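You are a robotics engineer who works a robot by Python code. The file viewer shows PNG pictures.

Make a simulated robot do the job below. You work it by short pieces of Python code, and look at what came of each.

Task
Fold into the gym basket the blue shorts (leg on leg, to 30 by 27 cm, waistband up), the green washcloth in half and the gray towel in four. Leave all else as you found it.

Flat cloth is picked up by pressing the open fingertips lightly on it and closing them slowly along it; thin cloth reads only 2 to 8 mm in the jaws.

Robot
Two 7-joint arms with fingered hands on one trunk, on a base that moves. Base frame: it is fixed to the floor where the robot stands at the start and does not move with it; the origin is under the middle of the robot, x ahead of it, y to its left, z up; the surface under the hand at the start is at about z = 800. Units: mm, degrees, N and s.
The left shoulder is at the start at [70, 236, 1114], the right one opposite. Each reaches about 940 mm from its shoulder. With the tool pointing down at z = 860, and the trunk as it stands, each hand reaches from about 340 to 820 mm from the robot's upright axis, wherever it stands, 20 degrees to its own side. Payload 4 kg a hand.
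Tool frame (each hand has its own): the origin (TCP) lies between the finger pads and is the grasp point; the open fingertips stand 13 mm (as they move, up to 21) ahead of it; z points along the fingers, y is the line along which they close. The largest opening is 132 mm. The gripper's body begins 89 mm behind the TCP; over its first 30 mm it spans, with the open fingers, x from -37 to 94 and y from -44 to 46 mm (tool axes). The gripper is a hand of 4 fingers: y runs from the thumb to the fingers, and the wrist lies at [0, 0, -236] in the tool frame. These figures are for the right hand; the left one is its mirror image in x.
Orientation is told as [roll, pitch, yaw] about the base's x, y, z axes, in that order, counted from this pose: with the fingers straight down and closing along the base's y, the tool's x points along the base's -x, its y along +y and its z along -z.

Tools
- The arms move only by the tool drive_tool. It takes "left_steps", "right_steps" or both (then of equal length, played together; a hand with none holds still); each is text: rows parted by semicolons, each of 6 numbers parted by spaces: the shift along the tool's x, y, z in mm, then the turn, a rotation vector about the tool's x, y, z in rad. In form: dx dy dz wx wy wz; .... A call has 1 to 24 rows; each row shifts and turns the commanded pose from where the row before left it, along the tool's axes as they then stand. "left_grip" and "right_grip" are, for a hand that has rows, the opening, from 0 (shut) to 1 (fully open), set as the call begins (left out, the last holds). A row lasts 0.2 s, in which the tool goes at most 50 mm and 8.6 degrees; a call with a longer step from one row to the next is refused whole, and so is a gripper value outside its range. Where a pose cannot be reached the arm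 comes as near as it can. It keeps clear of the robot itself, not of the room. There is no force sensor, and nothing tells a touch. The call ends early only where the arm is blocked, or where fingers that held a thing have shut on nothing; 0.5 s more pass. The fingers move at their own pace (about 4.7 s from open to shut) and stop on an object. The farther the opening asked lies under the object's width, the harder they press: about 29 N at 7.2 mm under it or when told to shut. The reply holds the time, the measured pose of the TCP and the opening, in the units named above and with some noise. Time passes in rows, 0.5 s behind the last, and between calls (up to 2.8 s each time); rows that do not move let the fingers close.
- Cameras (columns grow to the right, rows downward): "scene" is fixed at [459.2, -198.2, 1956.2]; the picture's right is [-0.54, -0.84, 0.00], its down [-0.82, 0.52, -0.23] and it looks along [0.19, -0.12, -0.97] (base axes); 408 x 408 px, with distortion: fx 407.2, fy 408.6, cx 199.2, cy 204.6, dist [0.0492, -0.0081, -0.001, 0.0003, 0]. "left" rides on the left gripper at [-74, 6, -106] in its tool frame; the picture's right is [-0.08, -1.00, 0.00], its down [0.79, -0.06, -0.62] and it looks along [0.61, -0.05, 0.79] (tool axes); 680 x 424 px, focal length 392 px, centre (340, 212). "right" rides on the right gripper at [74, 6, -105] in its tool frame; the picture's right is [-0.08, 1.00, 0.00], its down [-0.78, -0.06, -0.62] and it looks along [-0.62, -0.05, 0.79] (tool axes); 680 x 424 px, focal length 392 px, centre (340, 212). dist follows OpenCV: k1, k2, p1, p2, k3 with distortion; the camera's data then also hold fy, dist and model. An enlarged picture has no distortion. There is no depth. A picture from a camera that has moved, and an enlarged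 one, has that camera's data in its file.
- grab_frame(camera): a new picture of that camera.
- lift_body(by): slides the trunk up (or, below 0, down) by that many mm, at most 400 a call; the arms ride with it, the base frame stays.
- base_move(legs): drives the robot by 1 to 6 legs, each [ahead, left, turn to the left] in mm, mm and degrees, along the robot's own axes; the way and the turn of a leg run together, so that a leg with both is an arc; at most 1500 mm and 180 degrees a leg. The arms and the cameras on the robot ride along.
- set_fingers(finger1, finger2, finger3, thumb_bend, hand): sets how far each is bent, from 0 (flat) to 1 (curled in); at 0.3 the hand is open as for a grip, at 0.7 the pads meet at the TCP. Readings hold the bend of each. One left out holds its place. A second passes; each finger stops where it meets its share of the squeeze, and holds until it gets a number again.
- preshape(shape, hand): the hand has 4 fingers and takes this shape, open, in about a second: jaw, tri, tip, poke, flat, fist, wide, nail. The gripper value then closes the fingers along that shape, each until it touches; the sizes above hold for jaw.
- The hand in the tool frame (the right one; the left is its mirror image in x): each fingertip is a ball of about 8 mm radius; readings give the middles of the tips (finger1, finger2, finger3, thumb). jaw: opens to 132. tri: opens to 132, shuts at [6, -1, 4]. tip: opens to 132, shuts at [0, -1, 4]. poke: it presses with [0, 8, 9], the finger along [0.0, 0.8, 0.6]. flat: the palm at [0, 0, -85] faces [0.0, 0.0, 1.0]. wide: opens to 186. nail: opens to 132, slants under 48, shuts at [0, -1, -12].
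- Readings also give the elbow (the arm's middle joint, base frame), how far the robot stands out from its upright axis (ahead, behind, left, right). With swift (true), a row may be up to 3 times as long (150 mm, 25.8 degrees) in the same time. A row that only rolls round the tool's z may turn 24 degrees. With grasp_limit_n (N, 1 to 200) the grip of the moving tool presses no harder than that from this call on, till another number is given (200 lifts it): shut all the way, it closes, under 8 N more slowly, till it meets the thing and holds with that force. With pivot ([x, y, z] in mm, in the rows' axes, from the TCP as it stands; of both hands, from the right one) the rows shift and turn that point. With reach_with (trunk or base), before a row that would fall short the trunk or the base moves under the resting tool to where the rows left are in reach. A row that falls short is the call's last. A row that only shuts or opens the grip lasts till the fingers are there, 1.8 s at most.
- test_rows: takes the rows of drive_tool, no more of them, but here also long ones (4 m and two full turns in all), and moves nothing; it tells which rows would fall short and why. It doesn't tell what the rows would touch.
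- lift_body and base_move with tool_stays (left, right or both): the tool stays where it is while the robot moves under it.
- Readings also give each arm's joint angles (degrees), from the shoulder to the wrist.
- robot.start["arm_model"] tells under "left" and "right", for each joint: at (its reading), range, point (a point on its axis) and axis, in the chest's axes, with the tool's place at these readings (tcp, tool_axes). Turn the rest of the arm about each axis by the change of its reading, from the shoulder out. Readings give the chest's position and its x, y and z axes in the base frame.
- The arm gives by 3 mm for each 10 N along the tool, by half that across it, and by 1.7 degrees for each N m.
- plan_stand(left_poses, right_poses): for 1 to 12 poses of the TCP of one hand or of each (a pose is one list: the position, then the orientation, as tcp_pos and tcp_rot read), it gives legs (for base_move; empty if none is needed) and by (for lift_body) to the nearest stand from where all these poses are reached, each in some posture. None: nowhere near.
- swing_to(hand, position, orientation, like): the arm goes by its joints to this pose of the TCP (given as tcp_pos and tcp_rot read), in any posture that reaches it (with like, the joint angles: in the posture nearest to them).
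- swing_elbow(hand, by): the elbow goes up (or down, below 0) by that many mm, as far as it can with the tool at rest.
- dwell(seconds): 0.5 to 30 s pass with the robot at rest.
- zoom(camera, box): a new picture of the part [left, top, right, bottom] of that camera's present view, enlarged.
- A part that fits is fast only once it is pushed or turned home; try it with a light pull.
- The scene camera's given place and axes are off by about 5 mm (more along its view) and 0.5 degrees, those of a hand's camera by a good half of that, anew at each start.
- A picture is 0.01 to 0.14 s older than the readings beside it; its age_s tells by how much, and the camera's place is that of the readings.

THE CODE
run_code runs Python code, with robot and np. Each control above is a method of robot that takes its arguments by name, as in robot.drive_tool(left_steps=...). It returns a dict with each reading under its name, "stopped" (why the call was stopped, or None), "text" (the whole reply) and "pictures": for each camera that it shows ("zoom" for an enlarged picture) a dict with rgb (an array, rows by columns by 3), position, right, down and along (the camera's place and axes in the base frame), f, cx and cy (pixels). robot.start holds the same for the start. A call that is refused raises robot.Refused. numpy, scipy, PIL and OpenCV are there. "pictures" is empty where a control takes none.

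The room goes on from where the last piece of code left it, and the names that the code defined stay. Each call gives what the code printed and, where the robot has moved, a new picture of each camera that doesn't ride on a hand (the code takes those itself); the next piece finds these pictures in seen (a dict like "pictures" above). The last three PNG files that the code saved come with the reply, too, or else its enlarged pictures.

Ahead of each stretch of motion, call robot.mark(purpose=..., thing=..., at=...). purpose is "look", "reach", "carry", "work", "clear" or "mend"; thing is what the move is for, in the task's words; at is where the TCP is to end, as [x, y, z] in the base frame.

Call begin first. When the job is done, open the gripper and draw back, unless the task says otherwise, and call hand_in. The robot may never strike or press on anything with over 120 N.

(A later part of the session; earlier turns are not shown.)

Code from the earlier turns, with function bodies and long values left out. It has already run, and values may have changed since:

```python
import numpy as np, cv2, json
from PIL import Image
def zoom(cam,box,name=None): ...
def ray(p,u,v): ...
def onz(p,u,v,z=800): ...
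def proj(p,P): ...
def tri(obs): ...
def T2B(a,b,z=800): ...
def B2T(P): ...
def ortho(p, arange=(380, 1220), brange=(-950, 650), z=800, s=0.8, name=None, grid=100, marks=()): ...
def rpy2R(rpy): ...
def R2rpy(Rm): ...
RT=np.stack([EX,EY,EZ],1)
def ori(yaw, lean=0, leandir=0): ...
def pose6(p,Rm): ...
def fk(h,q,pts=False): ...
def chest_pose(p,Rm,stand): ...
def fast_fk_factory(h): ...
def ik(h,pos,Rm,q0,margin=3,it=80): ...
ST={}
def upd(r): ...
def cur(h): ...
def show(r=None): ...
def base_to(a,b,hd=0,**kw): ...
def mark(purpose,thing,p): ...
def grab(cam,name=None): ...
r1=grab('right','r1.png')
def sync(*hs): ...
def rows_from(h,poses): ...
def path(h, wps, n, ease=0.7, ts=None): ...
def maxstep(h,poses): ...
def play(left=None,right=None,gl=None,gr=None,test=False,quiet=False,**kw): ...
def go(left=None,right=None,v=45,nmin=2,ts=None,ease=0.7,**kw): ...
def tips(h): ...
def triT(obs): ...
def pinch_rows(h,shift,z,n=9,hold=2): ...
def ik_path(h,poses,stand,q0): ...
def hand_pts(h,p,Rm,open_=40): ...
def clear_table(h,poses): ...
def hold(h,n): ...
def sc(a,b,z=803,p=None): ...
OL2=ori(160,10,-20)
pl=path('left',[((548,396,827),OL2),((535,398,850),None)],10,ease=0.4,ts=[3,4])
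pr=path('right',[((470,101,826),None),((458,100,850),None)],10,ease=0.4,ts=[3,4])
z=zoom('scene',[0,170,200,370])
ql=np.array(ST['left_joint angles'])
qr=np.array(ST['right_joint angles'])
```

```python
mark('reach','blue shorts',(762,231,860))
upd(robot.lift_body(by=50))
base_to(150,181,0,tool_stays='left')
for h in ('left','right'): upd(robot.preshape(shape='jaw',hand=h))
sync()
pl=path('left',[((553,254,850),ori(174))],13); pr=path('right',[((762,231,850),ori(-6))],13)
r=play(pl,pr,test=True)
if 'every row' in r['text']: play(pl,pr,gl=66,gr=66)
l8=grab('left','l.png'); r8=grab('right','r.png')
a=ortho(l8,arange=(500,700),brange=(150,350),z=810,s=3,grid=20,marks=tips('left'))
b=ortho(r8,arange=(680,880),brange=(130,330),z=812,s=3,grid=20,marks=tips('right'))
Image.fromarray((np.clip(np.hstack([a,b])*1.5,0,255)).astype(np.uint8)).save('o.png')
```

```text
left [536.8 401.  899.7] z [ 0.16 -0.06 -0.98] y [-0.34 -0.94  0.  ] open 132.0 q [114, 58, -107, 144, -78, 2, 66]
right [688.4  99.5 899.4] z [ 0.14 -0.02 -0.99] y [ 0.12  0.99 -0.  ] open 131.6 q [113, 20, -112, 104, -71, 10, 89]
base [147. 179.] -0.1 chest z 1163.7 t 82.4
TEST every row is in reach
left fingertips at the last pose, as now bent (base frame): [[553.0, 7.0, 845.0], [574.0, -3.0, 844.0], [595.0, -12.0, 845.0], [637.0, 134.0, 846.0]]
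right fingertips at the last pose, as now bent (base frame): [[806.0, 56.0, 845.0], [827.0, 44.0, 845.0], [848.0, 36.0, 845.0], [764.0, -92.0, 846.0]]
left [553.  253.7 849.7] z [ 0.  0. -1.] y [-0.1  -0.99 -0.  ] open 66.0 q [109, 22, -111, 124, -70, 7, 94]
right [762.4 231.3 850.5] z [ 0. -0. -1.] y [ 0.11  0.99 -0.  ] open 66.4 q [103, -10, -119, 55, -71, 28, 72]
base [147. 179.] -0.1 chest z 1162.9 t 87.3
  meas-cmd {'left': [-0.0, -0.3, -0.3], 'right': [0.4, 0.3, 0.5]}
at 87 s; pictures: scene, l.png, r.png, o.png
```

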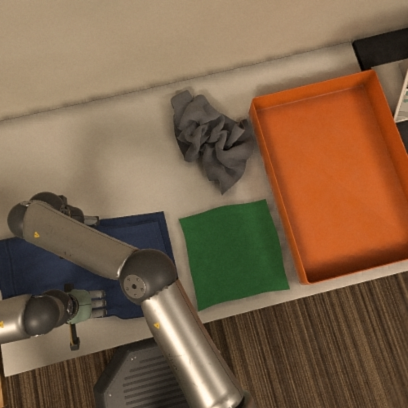

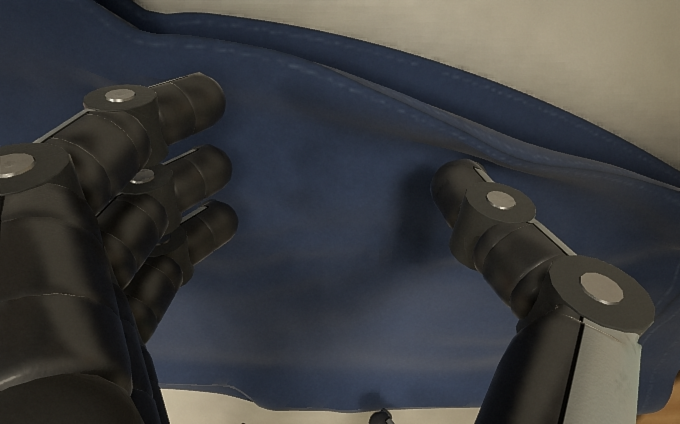

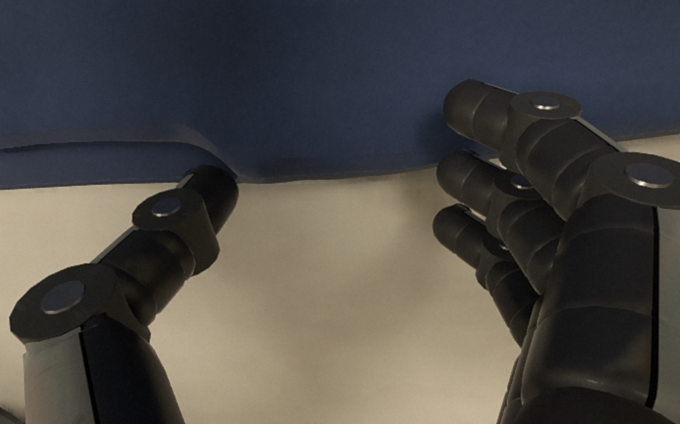

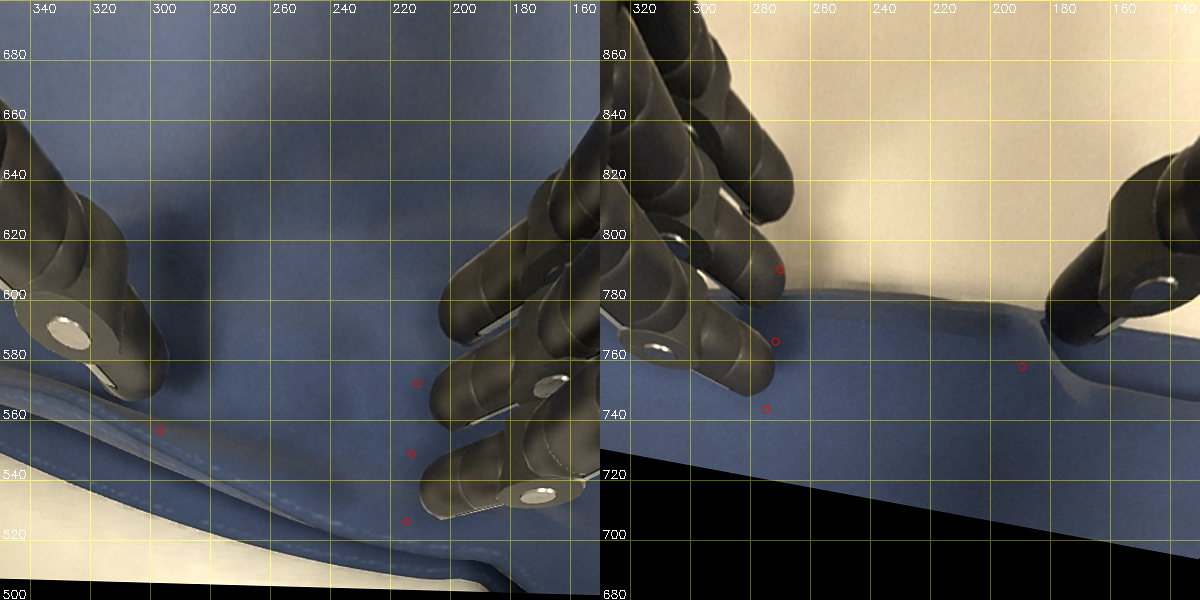

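```python
mark('reach','blue shorts',(755,234,818))
go([((561,253,830),None),((560,253,815),None)],[((755,234,830),None),((755,234,815),None)],v=12,ease=0.9)
d={h:B2T(cur(h)[0])[2] for h in ('left','right')}
```

```text
left [560.1 252.9 817.3] z [-0.   -0.01 -1.  ] y [-0.1  -0.99  0.01] open 66.0 q [105, 22, -113, 121, -68, 3, 91]
right [755.1 234.5 819. ] z [ 0.  0. -1.] y [0.11 0.99 0.01] open 66.2 q [100, -9, -118, 56, -69, 24, 74]
base [147. 179.] -0.1 chest z 1163.2 t 88.8
  meas-cmd {'left': [0.1, -0.1, 2.3], 'right': [0.1, 0.5, 4.0]}
at 89 s; pictures: scene
```

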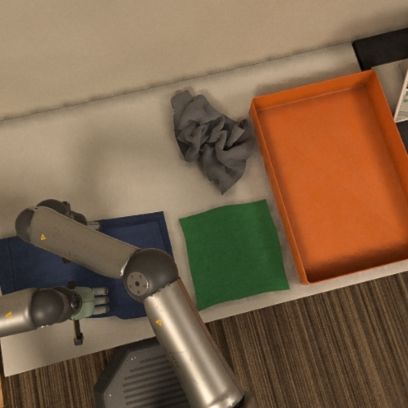

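```python
mark('work','blue shorts',(755,234,818))
play(pinch_rows('left',(0,0),814,n=12,hold=2),pinch_rows('right',(0,0),815.5,n=12,hold=2),gl=0,gr=0)
print(ST['left_fingertips'],ST['right_fingertips'])
l8=grab('left','l.png'); r8=grab('right','r.png')
z=zoom('scene',[0,170,200,370]); ortho(z,arange=(420,900),brange=(-80,520),z=803,s=1.8,grid=50,name='o.png');
```

```text
left [560.7 250.9 818. ] z [ 0. -0. -1.] y [-0.11 -0.99  0.  ] open 5.3 q [105, 21, -113, 120, -68, 3, 91]
right [754.3 233.7 818.8] z [ 0.  0. -1.] y [0.11 0.99 0.  ] open 5.5 q [100, -10, -118, 56, -69, 24, 74]
base [147. 179.] -0.1 chest z 1163.1 t 95.7
  meas-cmd {'left': [0.7, -2.1, 4.0], 'right': [-0.7, -0.3, 3.3]}
[[-23.2, -2.1, 3.7], [0.4, 5.5, 5.4], [23.7, 1.7, 5.1], [0.4, -18.2, 2.7]] [[23.1, 5.7, 4.1], [-0.5, 10.1, 4.8], [-22.4, 0.3, 4.1], [-0.4, -15.7, 3.4]]
at 96 s; pictures: scene, l.png, r.png, o.png
```

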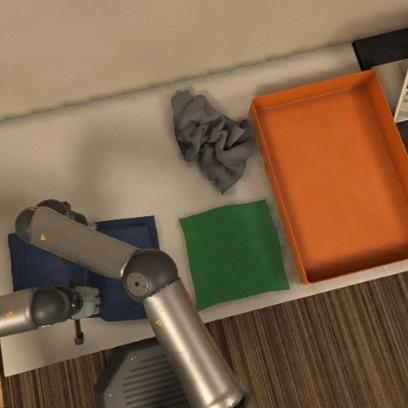

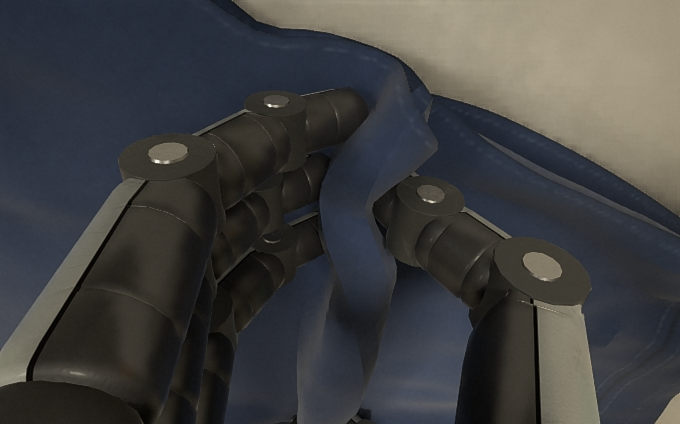

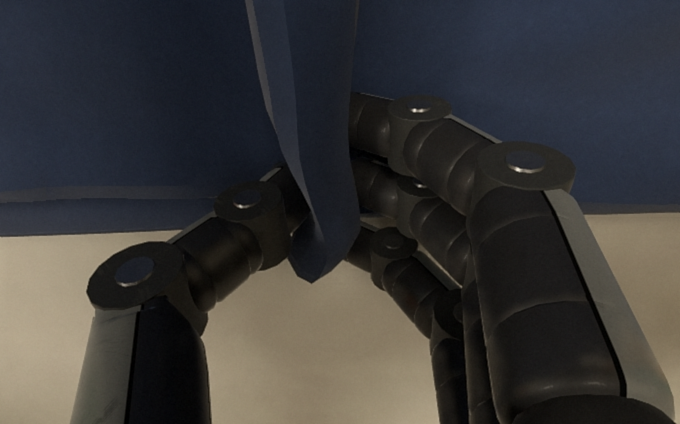

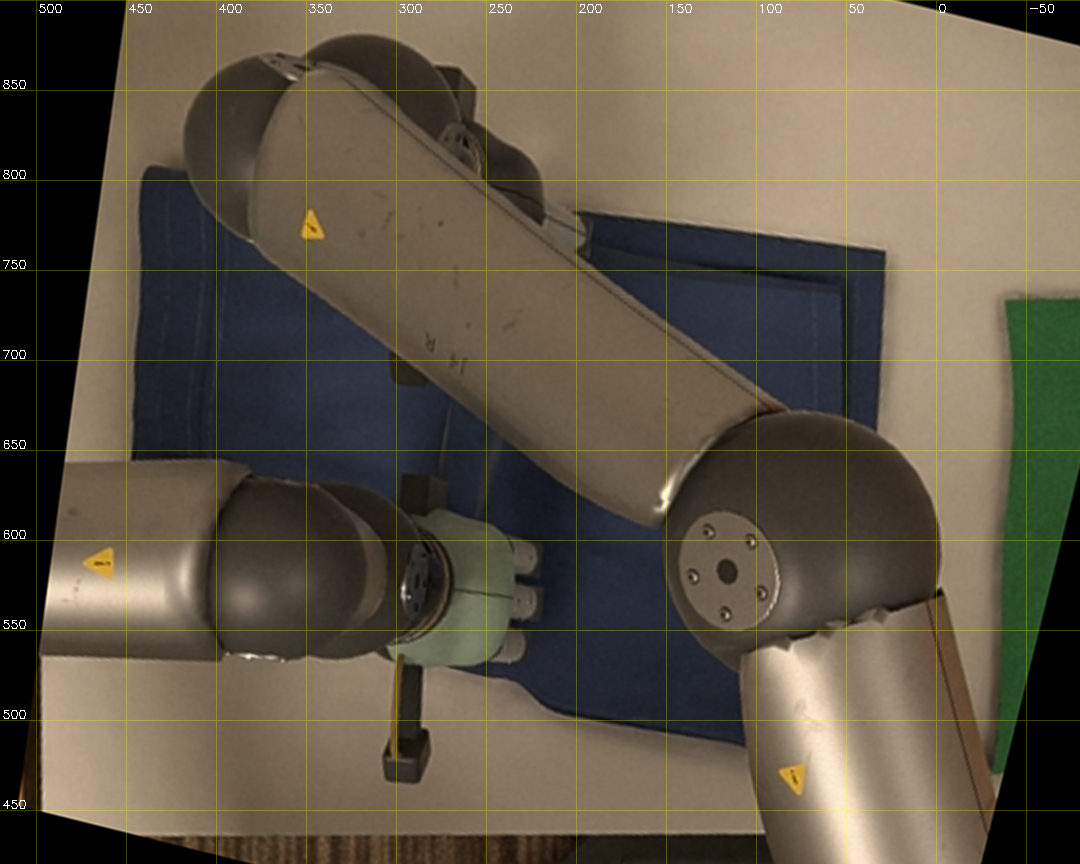

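```python
mark('carry','blue shorts',(760,240,1030))
go([((562,250,1020),ori(177))],[((757,236,1020),ori(-3))],v=30)
l8=grab('left','l.png'); r8=grab('right','r.png')
zoom('scene',[0,170,200,370],'z.png');
```

```text
left [ 563.6  250.5 1020.1] z [-0.   -0.01 -1.  ] y [-0.05 -1.    0.01] open 4.8 q [134, 24, -108, 121, -70, 34, 94]
right [ 756.3  236.9 1019.2] z [-0.01  0.   -1.  ] y [0.05 1.   0.  ] open 5.1 q [123, -14, -126, 53, -75, 52, 67]
base [147. 179.] -0.1 chest z 1163.5 t 98.3
  meas-cmd {'left': [1.6, 0.5, 0.1], 'right': [-0.7, 0.9, -0.8]}
at 99 s; pictures: scene, l.png, r.png, z.png
```

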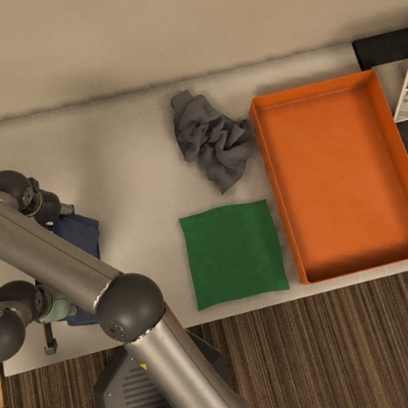

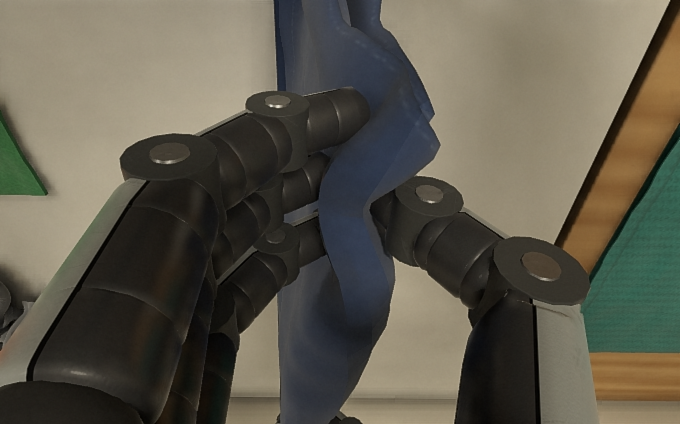

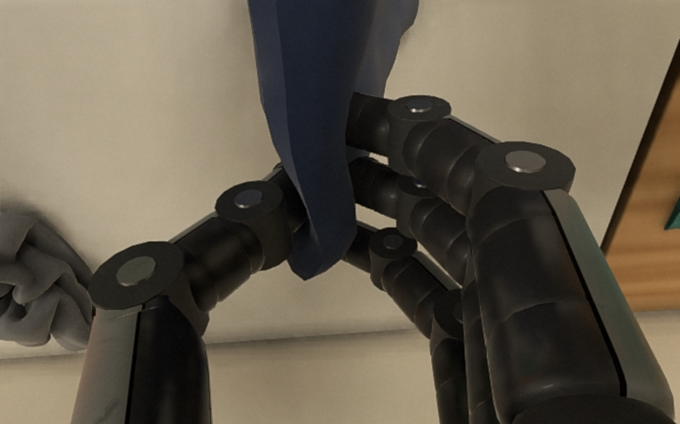

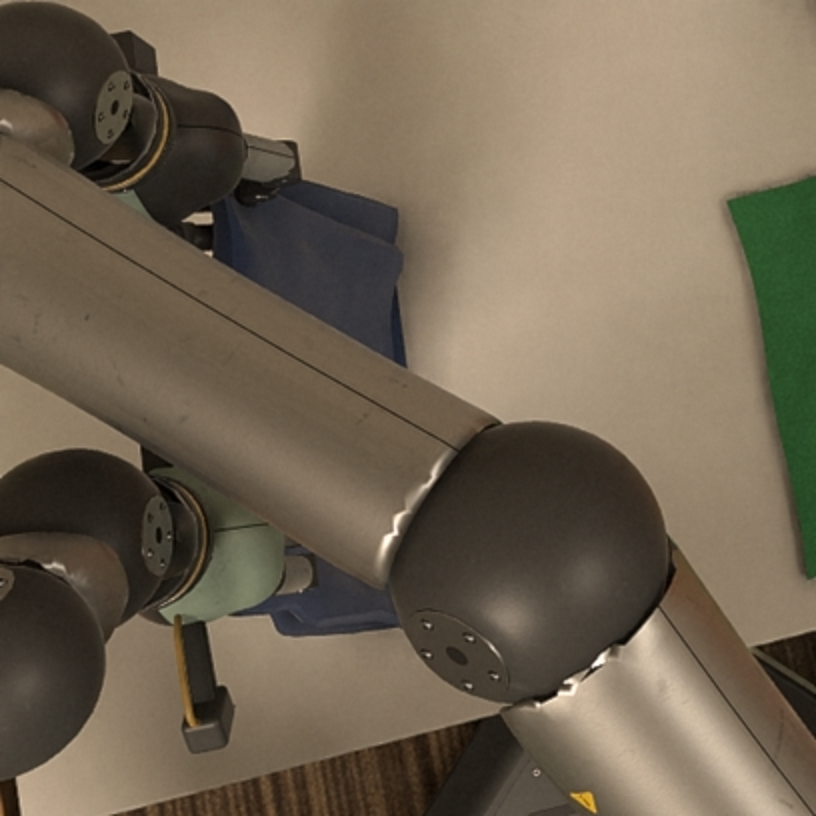

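```python
mark('carry','blue shorts',(765,-375,1150))
upd(robot.lift_body(by=125))
base_to(158,-440,0); sync()
l8=grab('left','l.png'); r8=grab('right','r.png')
zoom('scene',[200,100,408,308],'z.png');
```

```text
left [ 573.4 -371.  1144.9] z [-0.   -0.01 -1.  ] y [-0.06 -1.    0.01] open 4.8 q [134, 24, -108, 121, -69, 34, 94]
right [ 765.5 -385.  1143.9] z [-0.01 -0.   -1.  ] y [ 0.06  1.   -0.  ] open 5.1 q [124, -14, -127, 54, -73, 52, 68]
base [ 160. -440.] -0.4 chest z 1289.5 t 105.3
at 107 s; pictures: scene, l.png, r.png, z.png
```

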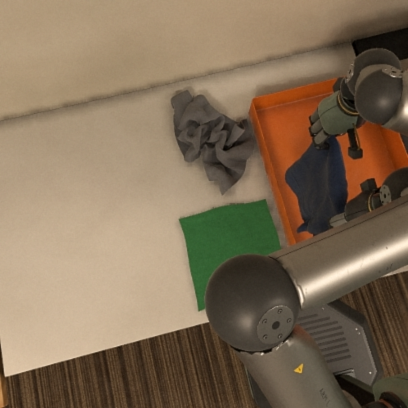

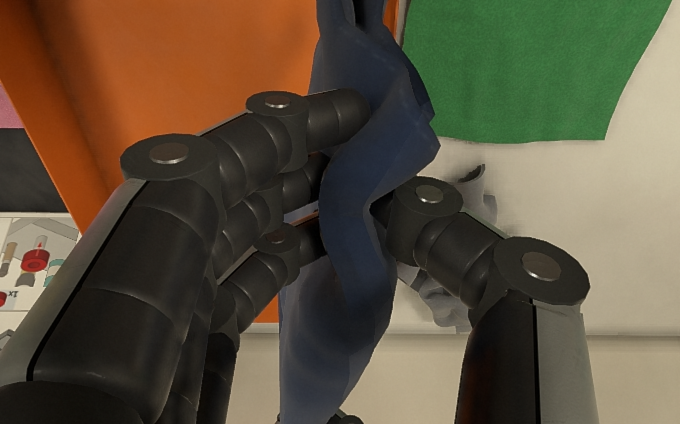

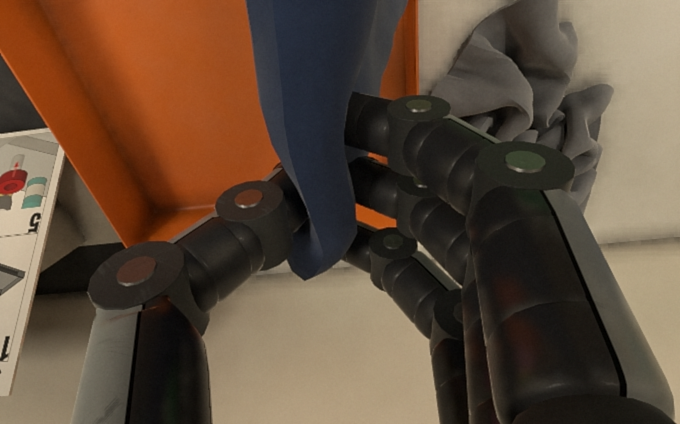

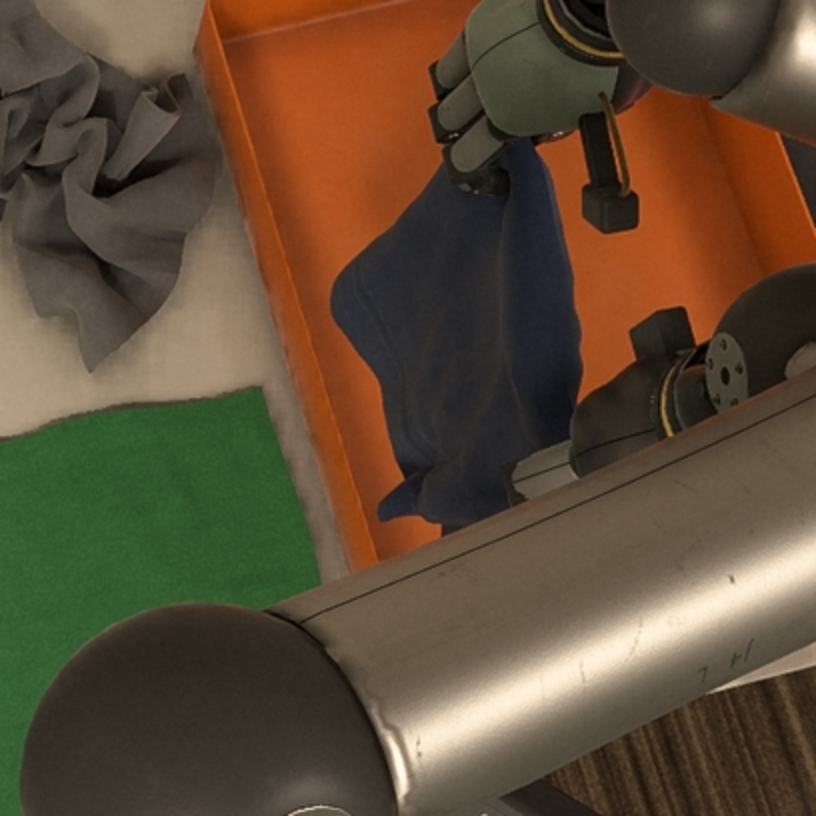

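```python
zz=zoom('scene',[200,100,408,308])
for u,v in ((332,300),(380,519)): print(B2T(onz(zz,u/2,v/2,930)).round())
mark('carry','blue shorts',(750,-378,1048))
go([((560,-384,1085),ori(180)),((558,-376,1048),ori(180))],[((752,-388,1085),ori(0)),((750,-376,1048),ori(0))],v=22)
zoom('left',[200,0,480,140],'l.png'); zoom('right',[200,0,480,140],'r.png')
zoom('scene',[240,130,390,280],'z.png');
```

```text
[ 750. -333.  930.]
[ 601. -321.  930.]
left [ 558.7 -377.4 1047.5] z [ 0. -0. -1.] y [-0. -1.  0.] open 4.6 q [123, 21, -112, 126, -64, 19, 104]
right [ 749.6 -377.2 1047.2] z [-0.01  0.   -1.  ] y [0.01 1.   0.  ] open 4.8 q [114, -10, -121, 64, -68, 37, 74]
base [ 160. -441.] -0.4 chest z 1289.6 t 111.7
  meas-cmd {'left': [0.7, -1.4, -0.5], 'right': [-0.4, -1.2, -0.8]}
at 113 s; pictures: scene, l.png, r.png, z.png
```

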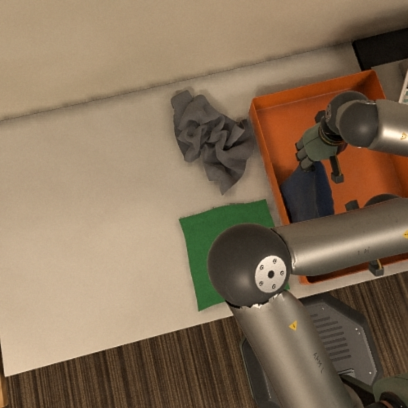

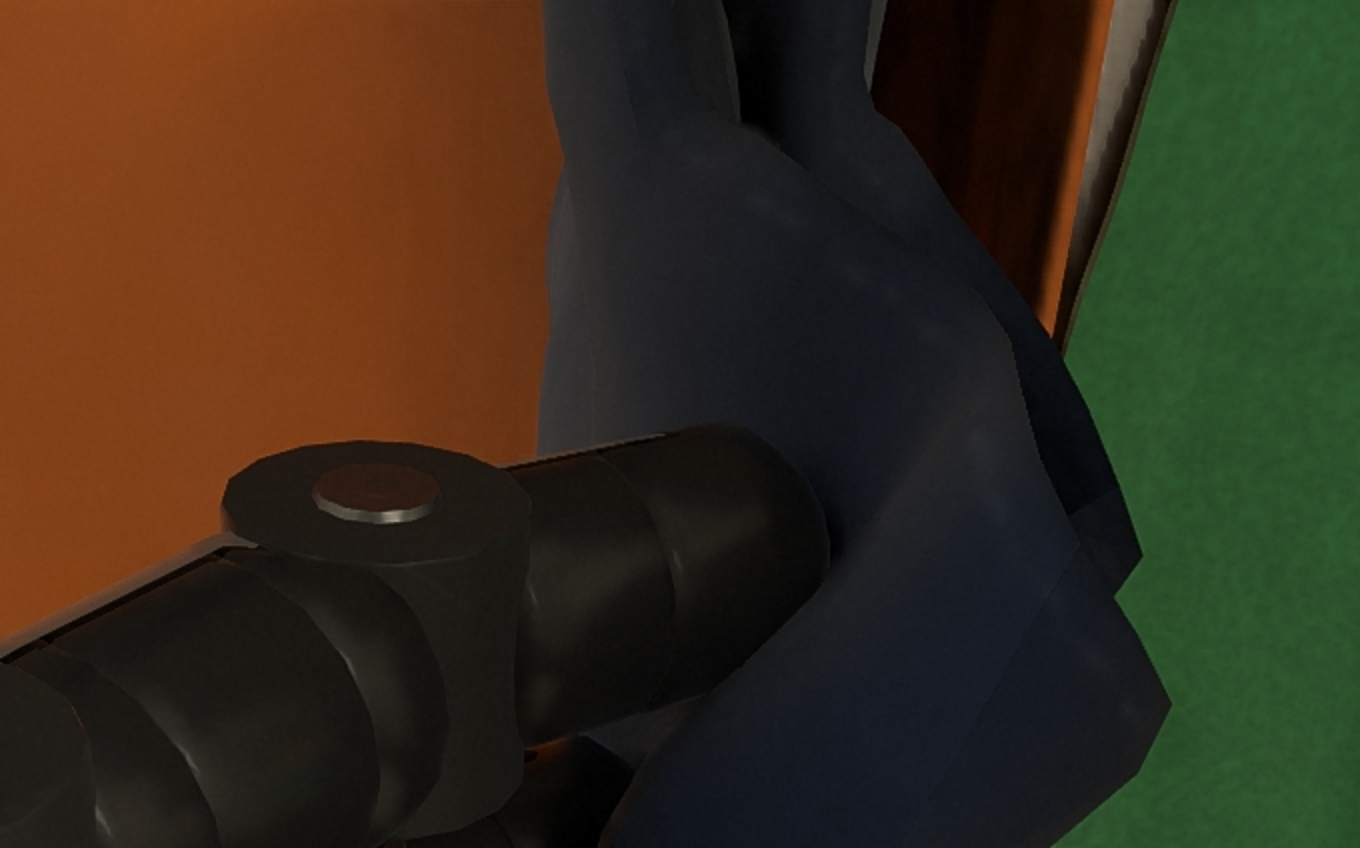

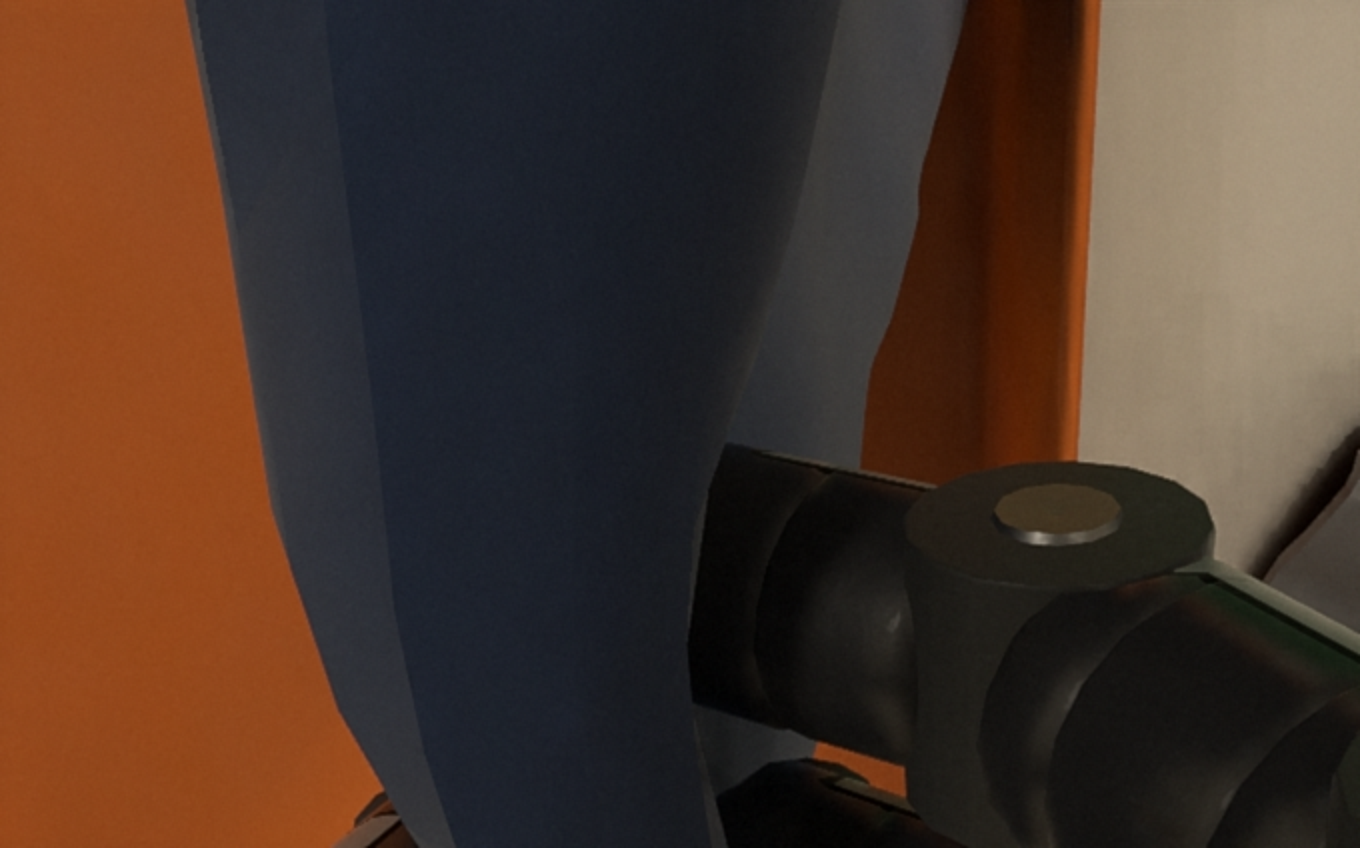

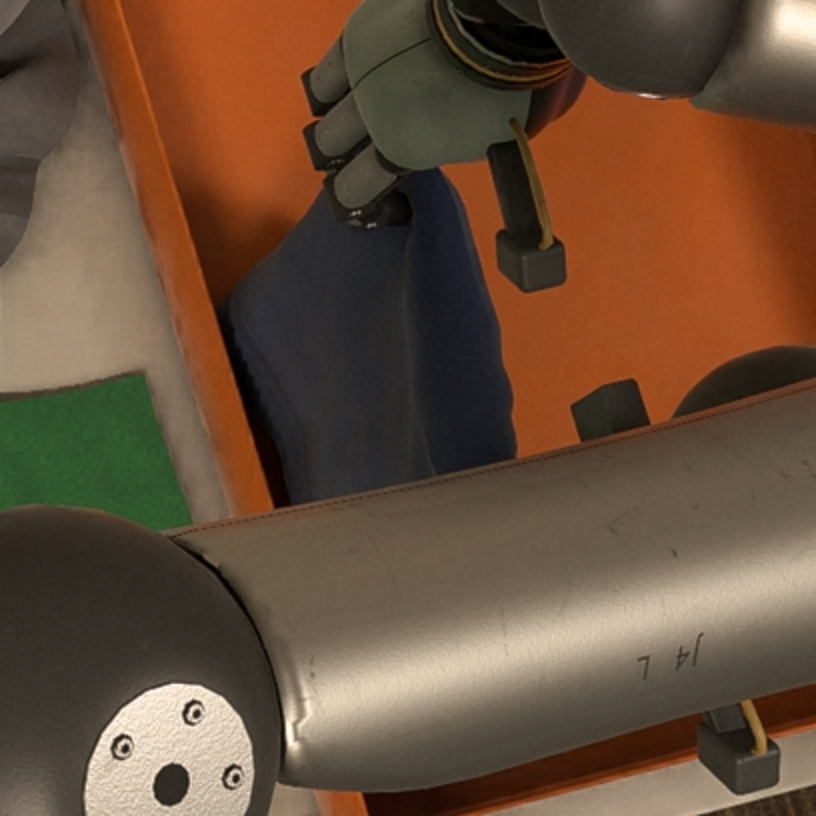

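```python
wp=[(-382,1033),(-418,1017),(-470,975),(-520,926)]
mark('carry','blue shorts',(750,-520,926))
go([((558,b,z),None) for b,z in wp],[((750,b,z),None) for b,z in wp],v=20,ease=0.4)
grab('left','l.png'); grab('right','r.png')
zoom('scene',[250,120,408,278],'z.png');
```

```text
left [ 558.7 -523.2  924.7] z [ 0.  0. -1.] y [ 0. -1. -0.] open 4.6 q [107, -6, -116, 103, -59, 10, 109]
right [ 748.8 -523.2  924.1] z [-0.  0. -1.] y [0.01 1.   0.  ] open 4.8 q [106, 10, -127, 81, -58, 20, 72]
base [ 160. -441.] -0.4 chest z 1289.4 t 115.4
  meas-cmd {'left': [0.7, -3.2, -1.3], 'right': [-1.2, -3.2, -1.9]}
at 116 s; pictures: scene, l.png, r.png, z.png
```

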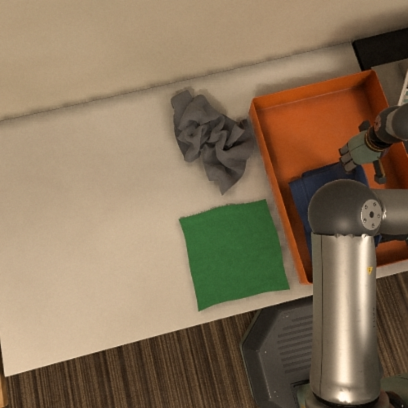

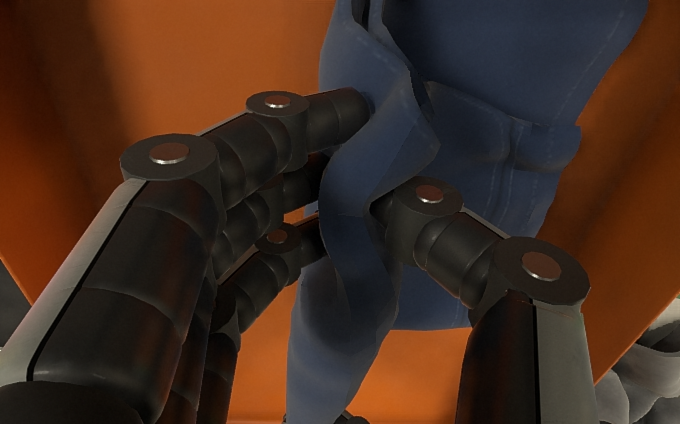

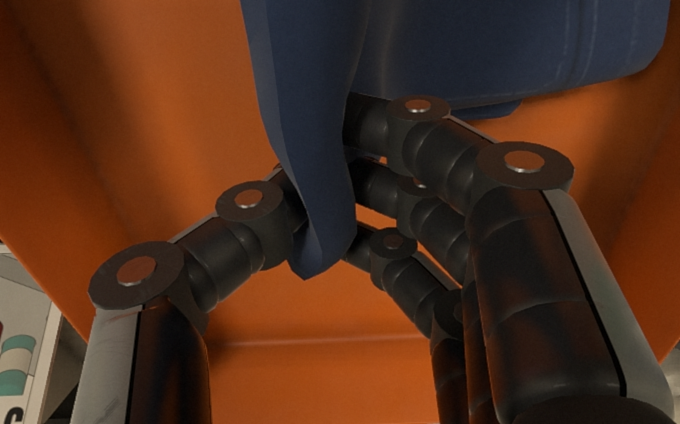

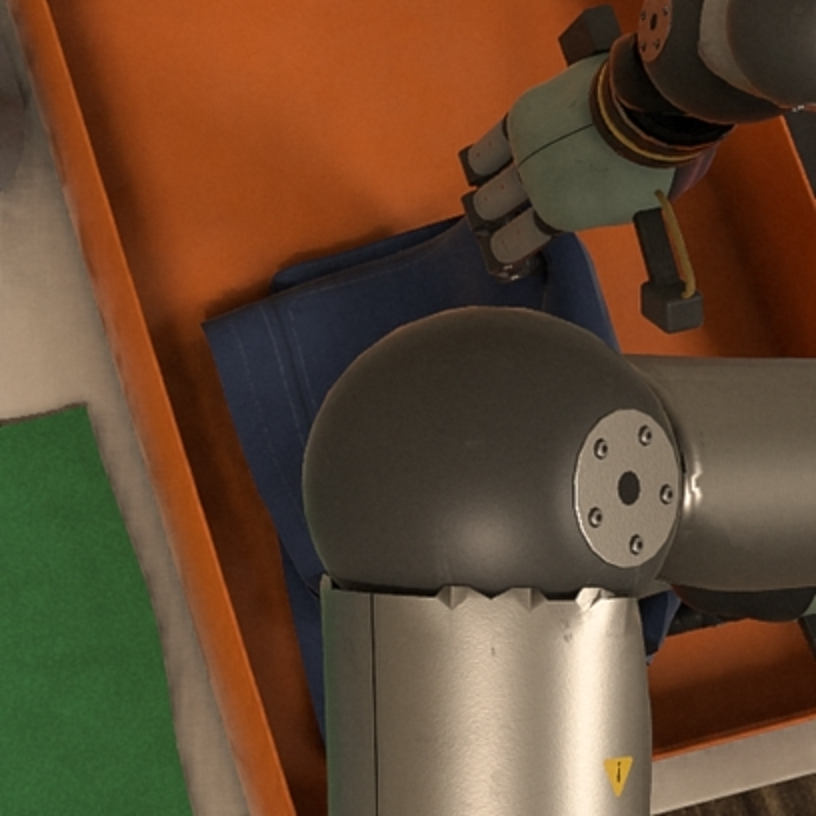

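```python
z=zoom('scene',[250,120,408,278]); l8=grab('left'); r8=grab('right')
A=dict(arange=(450,850),brange=(-720,-300),s=1.5,grid=50)
im=np.hstack([ortho(z,z=815,**A),ortho(l8,z=812,**A),ortho(r8,z=812,**A)])
Image.fromarray((np.clip(im*1.4,0,255)).astype(np.uint8)).save('o.png')
zoom('right',[420,0,680,160],'zr.png'); zoom('left',[400,0,680,200],'zl.png')
```

```text
at 116 s; pictures: o.png, zr.png, zl.png
```

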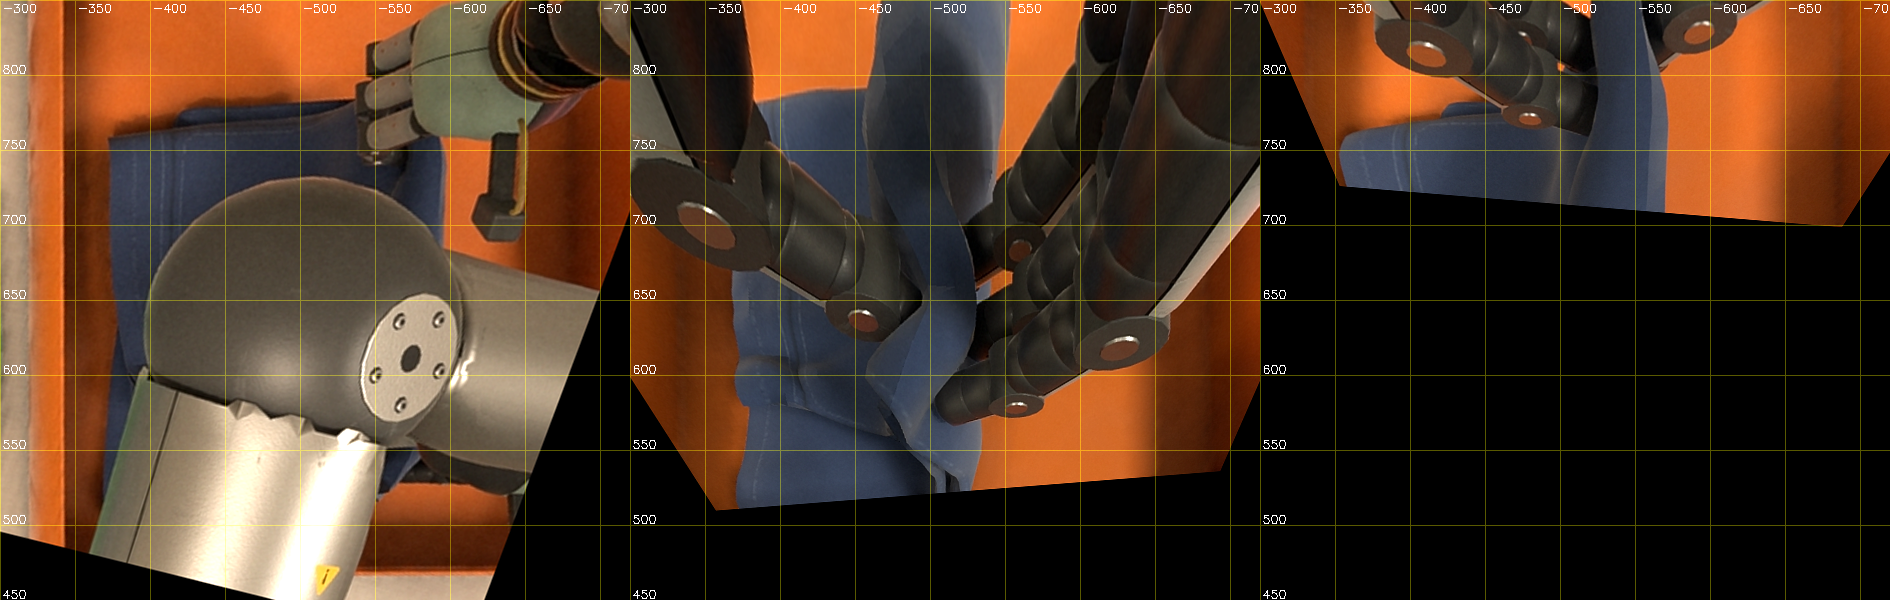

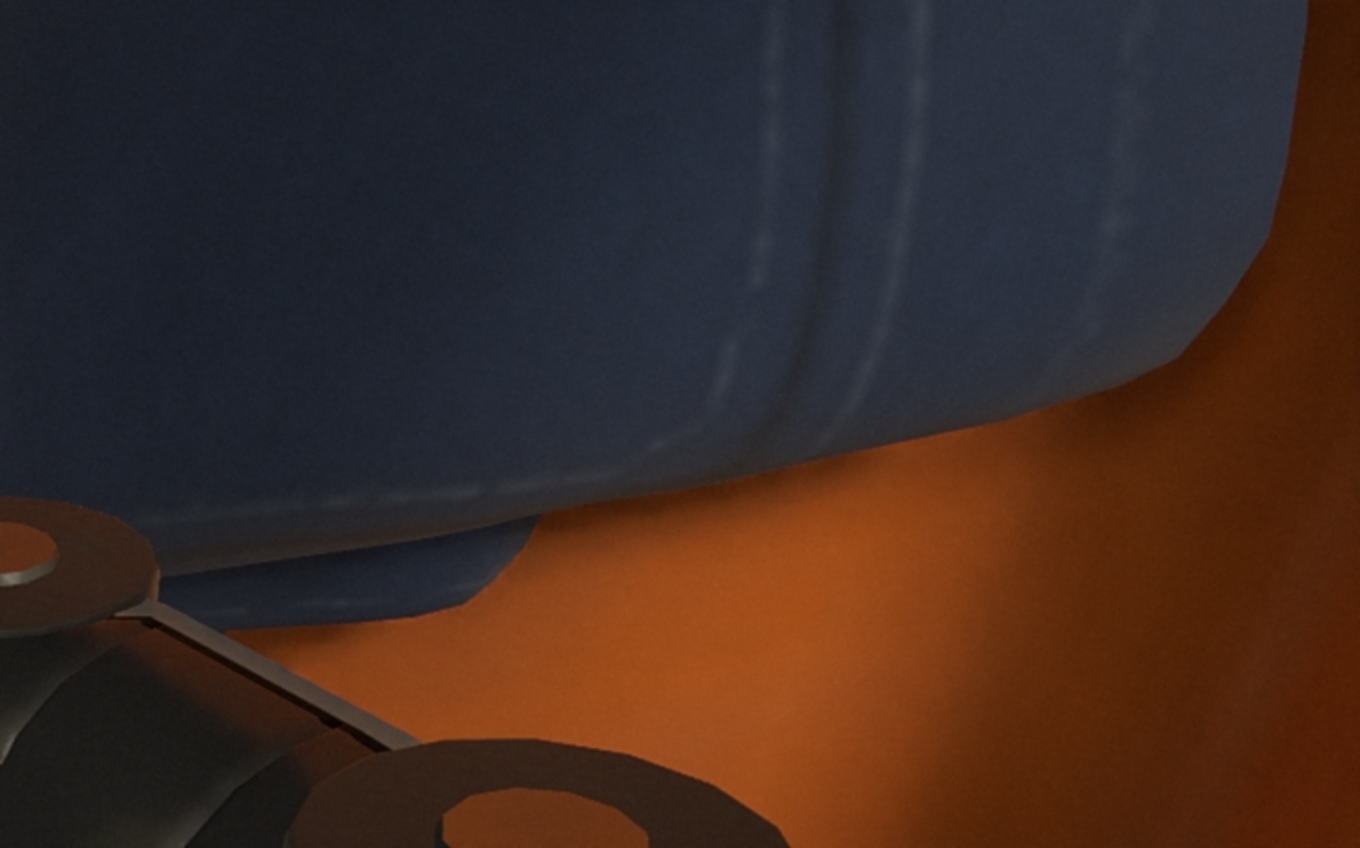

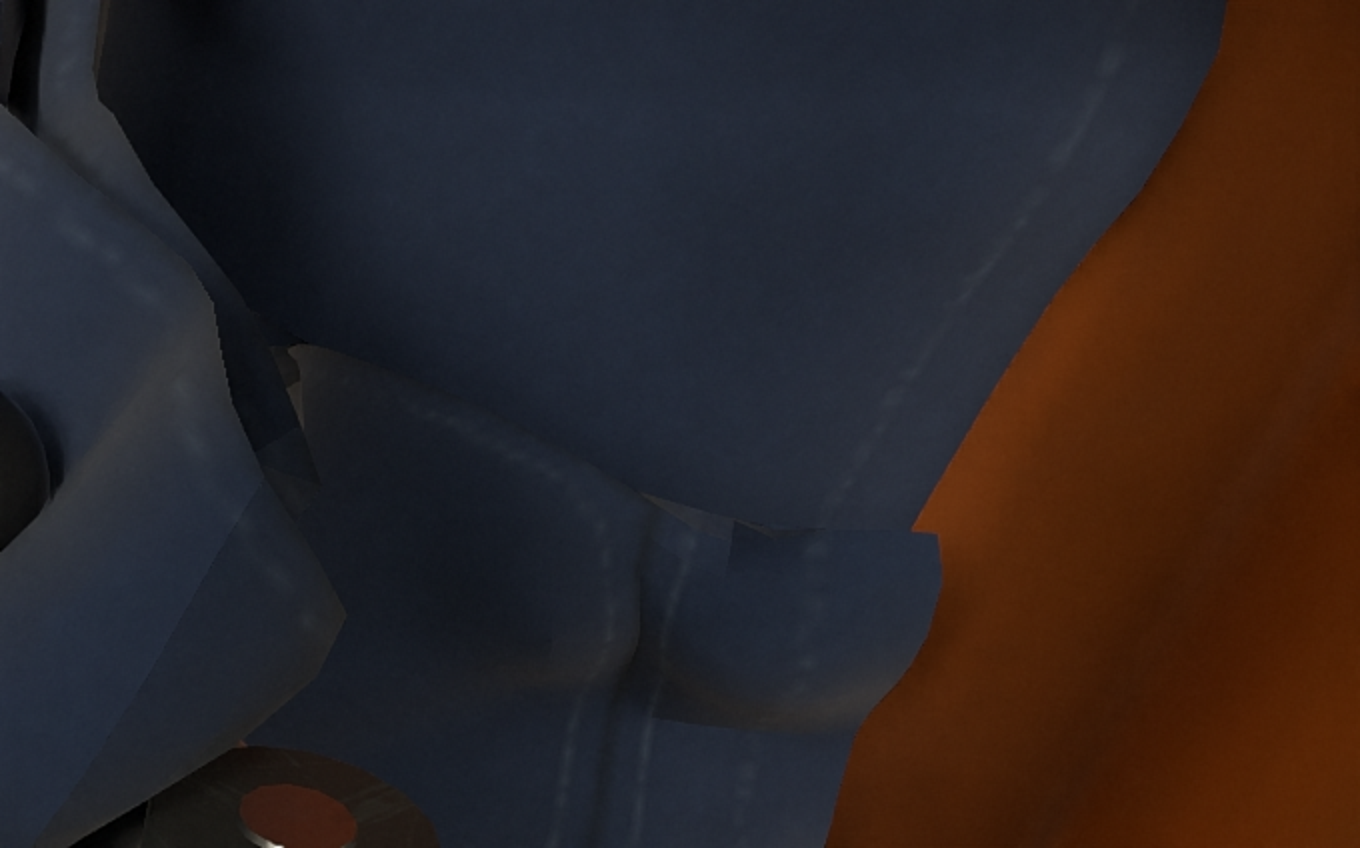

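```python
def clear_basket(h,poses,op=0):
    m=1e9
    for p,Rm in poses:
        Q=hand_pts(h,p,Rm)
        F=[(x,s*(y+op/2*k),z) for x in (-35,35) for s in (-1,1) for y,z,k in ((18,8,1),(32,-12,1),(46,-35,0.8),(50,-55,0.6),(48,-72,0.3))]
        Q=np.vstack([Q,np.array(p)+(RT.T@Rm@np.array(F,float).T).T])
        for (a0,a1,b0,b1) in ((468,1003,-328,-322),(468,1003,-692,-686),(468,474,-692,-322),(997,1003,-692,-322)):
            d=np.sqrt(np.maximum(np.maximum(a0-Q[:,0],Q[:,0]-a1),0)**2+np.maximum(np.maximum(b0-Q[:,1],Q[:,1]-b1),0)**2+np.maximum(Q[:,2]-889,0)**2); m=min(m,d.min())
    return round(m)
for lean in (35,28,20):
    pl=path('left',[((558,-555,880),ori(180,lean*.45,90)),((558,-580,836),ori(180,lean,90))],9,0.6)
    pr=path('right',[((750,-555,880),ori(0,lean*.45,90)),((750,-580,836),ori(0,lean,90))],9,0.6)
    print(lean,clear_basket('left',pl,24),clear_basket('right',pr,24),maxstep('left',pl))
    r=play(pl,pr,test=True)
    if 'every row' in r['text']: break
```

```text
35 5 19 (np.float64(16.703435546271713), np.float64(5.202167286561095))
TEST left hand would fall short: row 5, 6, 7, 8, 9 (row 5: joint 2, 5 at its end (1 is at the shoulder); short by 15.0 mm and 5.0 degrees; no clear posture reaches the last pose from here; it does with the base 0.0 mm ahead and -200.0 to the left; it does with the tool turned by [-26.0, -10.0, -12.0] degrees about the base axes; with reach_with the robot looks for a place from which the rows are in reach)
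left fingertips at the last pose, as now bent (base frame): [[324.0, -718.0, 834.0], [344.0, -730.0, 827.0], [368.0, -733.0, 831.0], [350.0, -714.0, 843.0]]
right fingertips at the last pose, as now bent (base frame): [[507.0, -775.0, 835.0], [530.0, -780.0, 836.0], [549.0, -794.0, 832.0], [524.
28 12 26 (np.float64(16.70343554627181), np.float64(4.161733829248881))
TEST left hand would fall short: row 5, 6, 7, 8, 9 (row 5: joint 2, 5 at its end (1 is at the shoulder); short by 6.0 mm and 2.0 degrees; no clear posture reaches the last pose from here; it does with the base 0.0 mm ahead and -200.0 to the left; it does with the tool turned by [-26.0, -11.0, -10.0] degrees about the base axes; with reach_with the robot looks for a place from which the rows are in reach)
left fingertips at the last pose, as now bent (base frame): [[324.0, -718.0, 833.0], [344.0, -731.0, 827.0], [368.0, -733.0, 830.0], [350.0, -713.0, 841.0]]
right fingertips at the last pose, as now bent (base frame): [[507.0, -775.0, 834.0], [530.0, -779.0, 835.0], [549.0, -795.0, 831.0], [523.0
20 21 33 (np.float64(16.38151263052993), np.float64(3.0153315360559847))
TEST left hand would fall short: row 6, 7, 8, 9 (row 6: joint 2, 5 at its end (1 is at the shoulder); short by 4.0 mm and 1.0 degrees; no clear posture reaches the last pose from here; it does with the base 0.0 mm ahead and -100.0 to the left; it does with the tool turned by [-13.0, -6.0, -4.0] degrees about the base axes; with reach_with the robot looks for a place from which the rows are in reach)
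left fingertips at the last pose, as now bent (base frame): [[324.0, -719.0, 833.0], [344.0, -732.0, 828.0], [367.0, -734.0, 830.0], [350.0, -713.0, 839.0]]
right fingertips at the last pose, as now bent (base frame): [[507.0, -775.0, 833.0], [530.0, -780.0, 833.0], [549.0, -795.0, 831.0], [523.0, -80
at 116 s; pictures: scene
```

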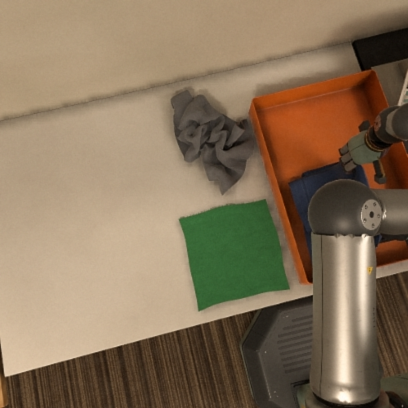

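```python
mark('carry','blue shorts',(750,-580,836))
base_to(150,-575,-0.4,tool_stays='both'); sync()
for lean in (30,24,18):
    pl=path('left',[((558,-555,880),ori(180,lean*.45,90)),((558,-580,837),ori(180,lean,90))],9,0.6)
    pr=path('right',[((750,-555,880),ori(0,lean*.45,90)),((750,-580,837),ori(0,lean,90))],9,0.6)
    r=play(pl,pr,test=True)
    if 'every row' in r['text']:
        play(pl,pr); break
grab('left','l.png'); grab('right','r.png')
zoom('scene',[250,120,408,278],'z.png');
```

```text
left [ 558.7 -519.7  925.2] z [ 0. -0. -1.] y [-0. -1.  0.] open 4.6 q [110, 14, -122, 119, -57, 4, 101]
right [ 749.7 -519.2  924.7] z [ 0.    0.01 -1.  ] y [-0.    1.    0.01] open 4.8 q [100, -10, -124, 60, -62, 26, 73]
base [ 151. -572.] -0.2 chest z 1289.3 t 119.3
TEST every row is in reach
left fingertips at the last pose, as now bent (base frame): [[325.0, -717.0, 835.0], [345.0, -730.0, 829.0], [368.0, -732.0, 833.0], [351.0, -713.0, 843.0]]
right fingertips at the last pose, as now bent (base frame): [[508.0, -775.0, 836.0], [531.0, -779.0, 837.0], [550.0, -794.0, 833.0], [524.0, -798.0, 827.0]]
left [ 558.5 -581.3  837.1] z [-0.    0.5  -0.87] y [-0.   -0.87 -0.5 ] open 4.6 q [90, -24, -127, 76, -84, 13, 96]
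right [ 750.1 -581.9  838.2] z [ 0.    0.5  -0.86] y [0.   0.86 0.5 ] open 4.6 q [86, 20, -119, 75, -33, 19, 62]
base [ 151. -572.] -0.2 chest z 1290.2 t 121.5
  meas-cmd {'left': [0.5, -1.3, 0.1], 'right': [0.1, -1.9, 1.2]}
at 123 s; pictures: scene, l.png, r.png, z.png
```

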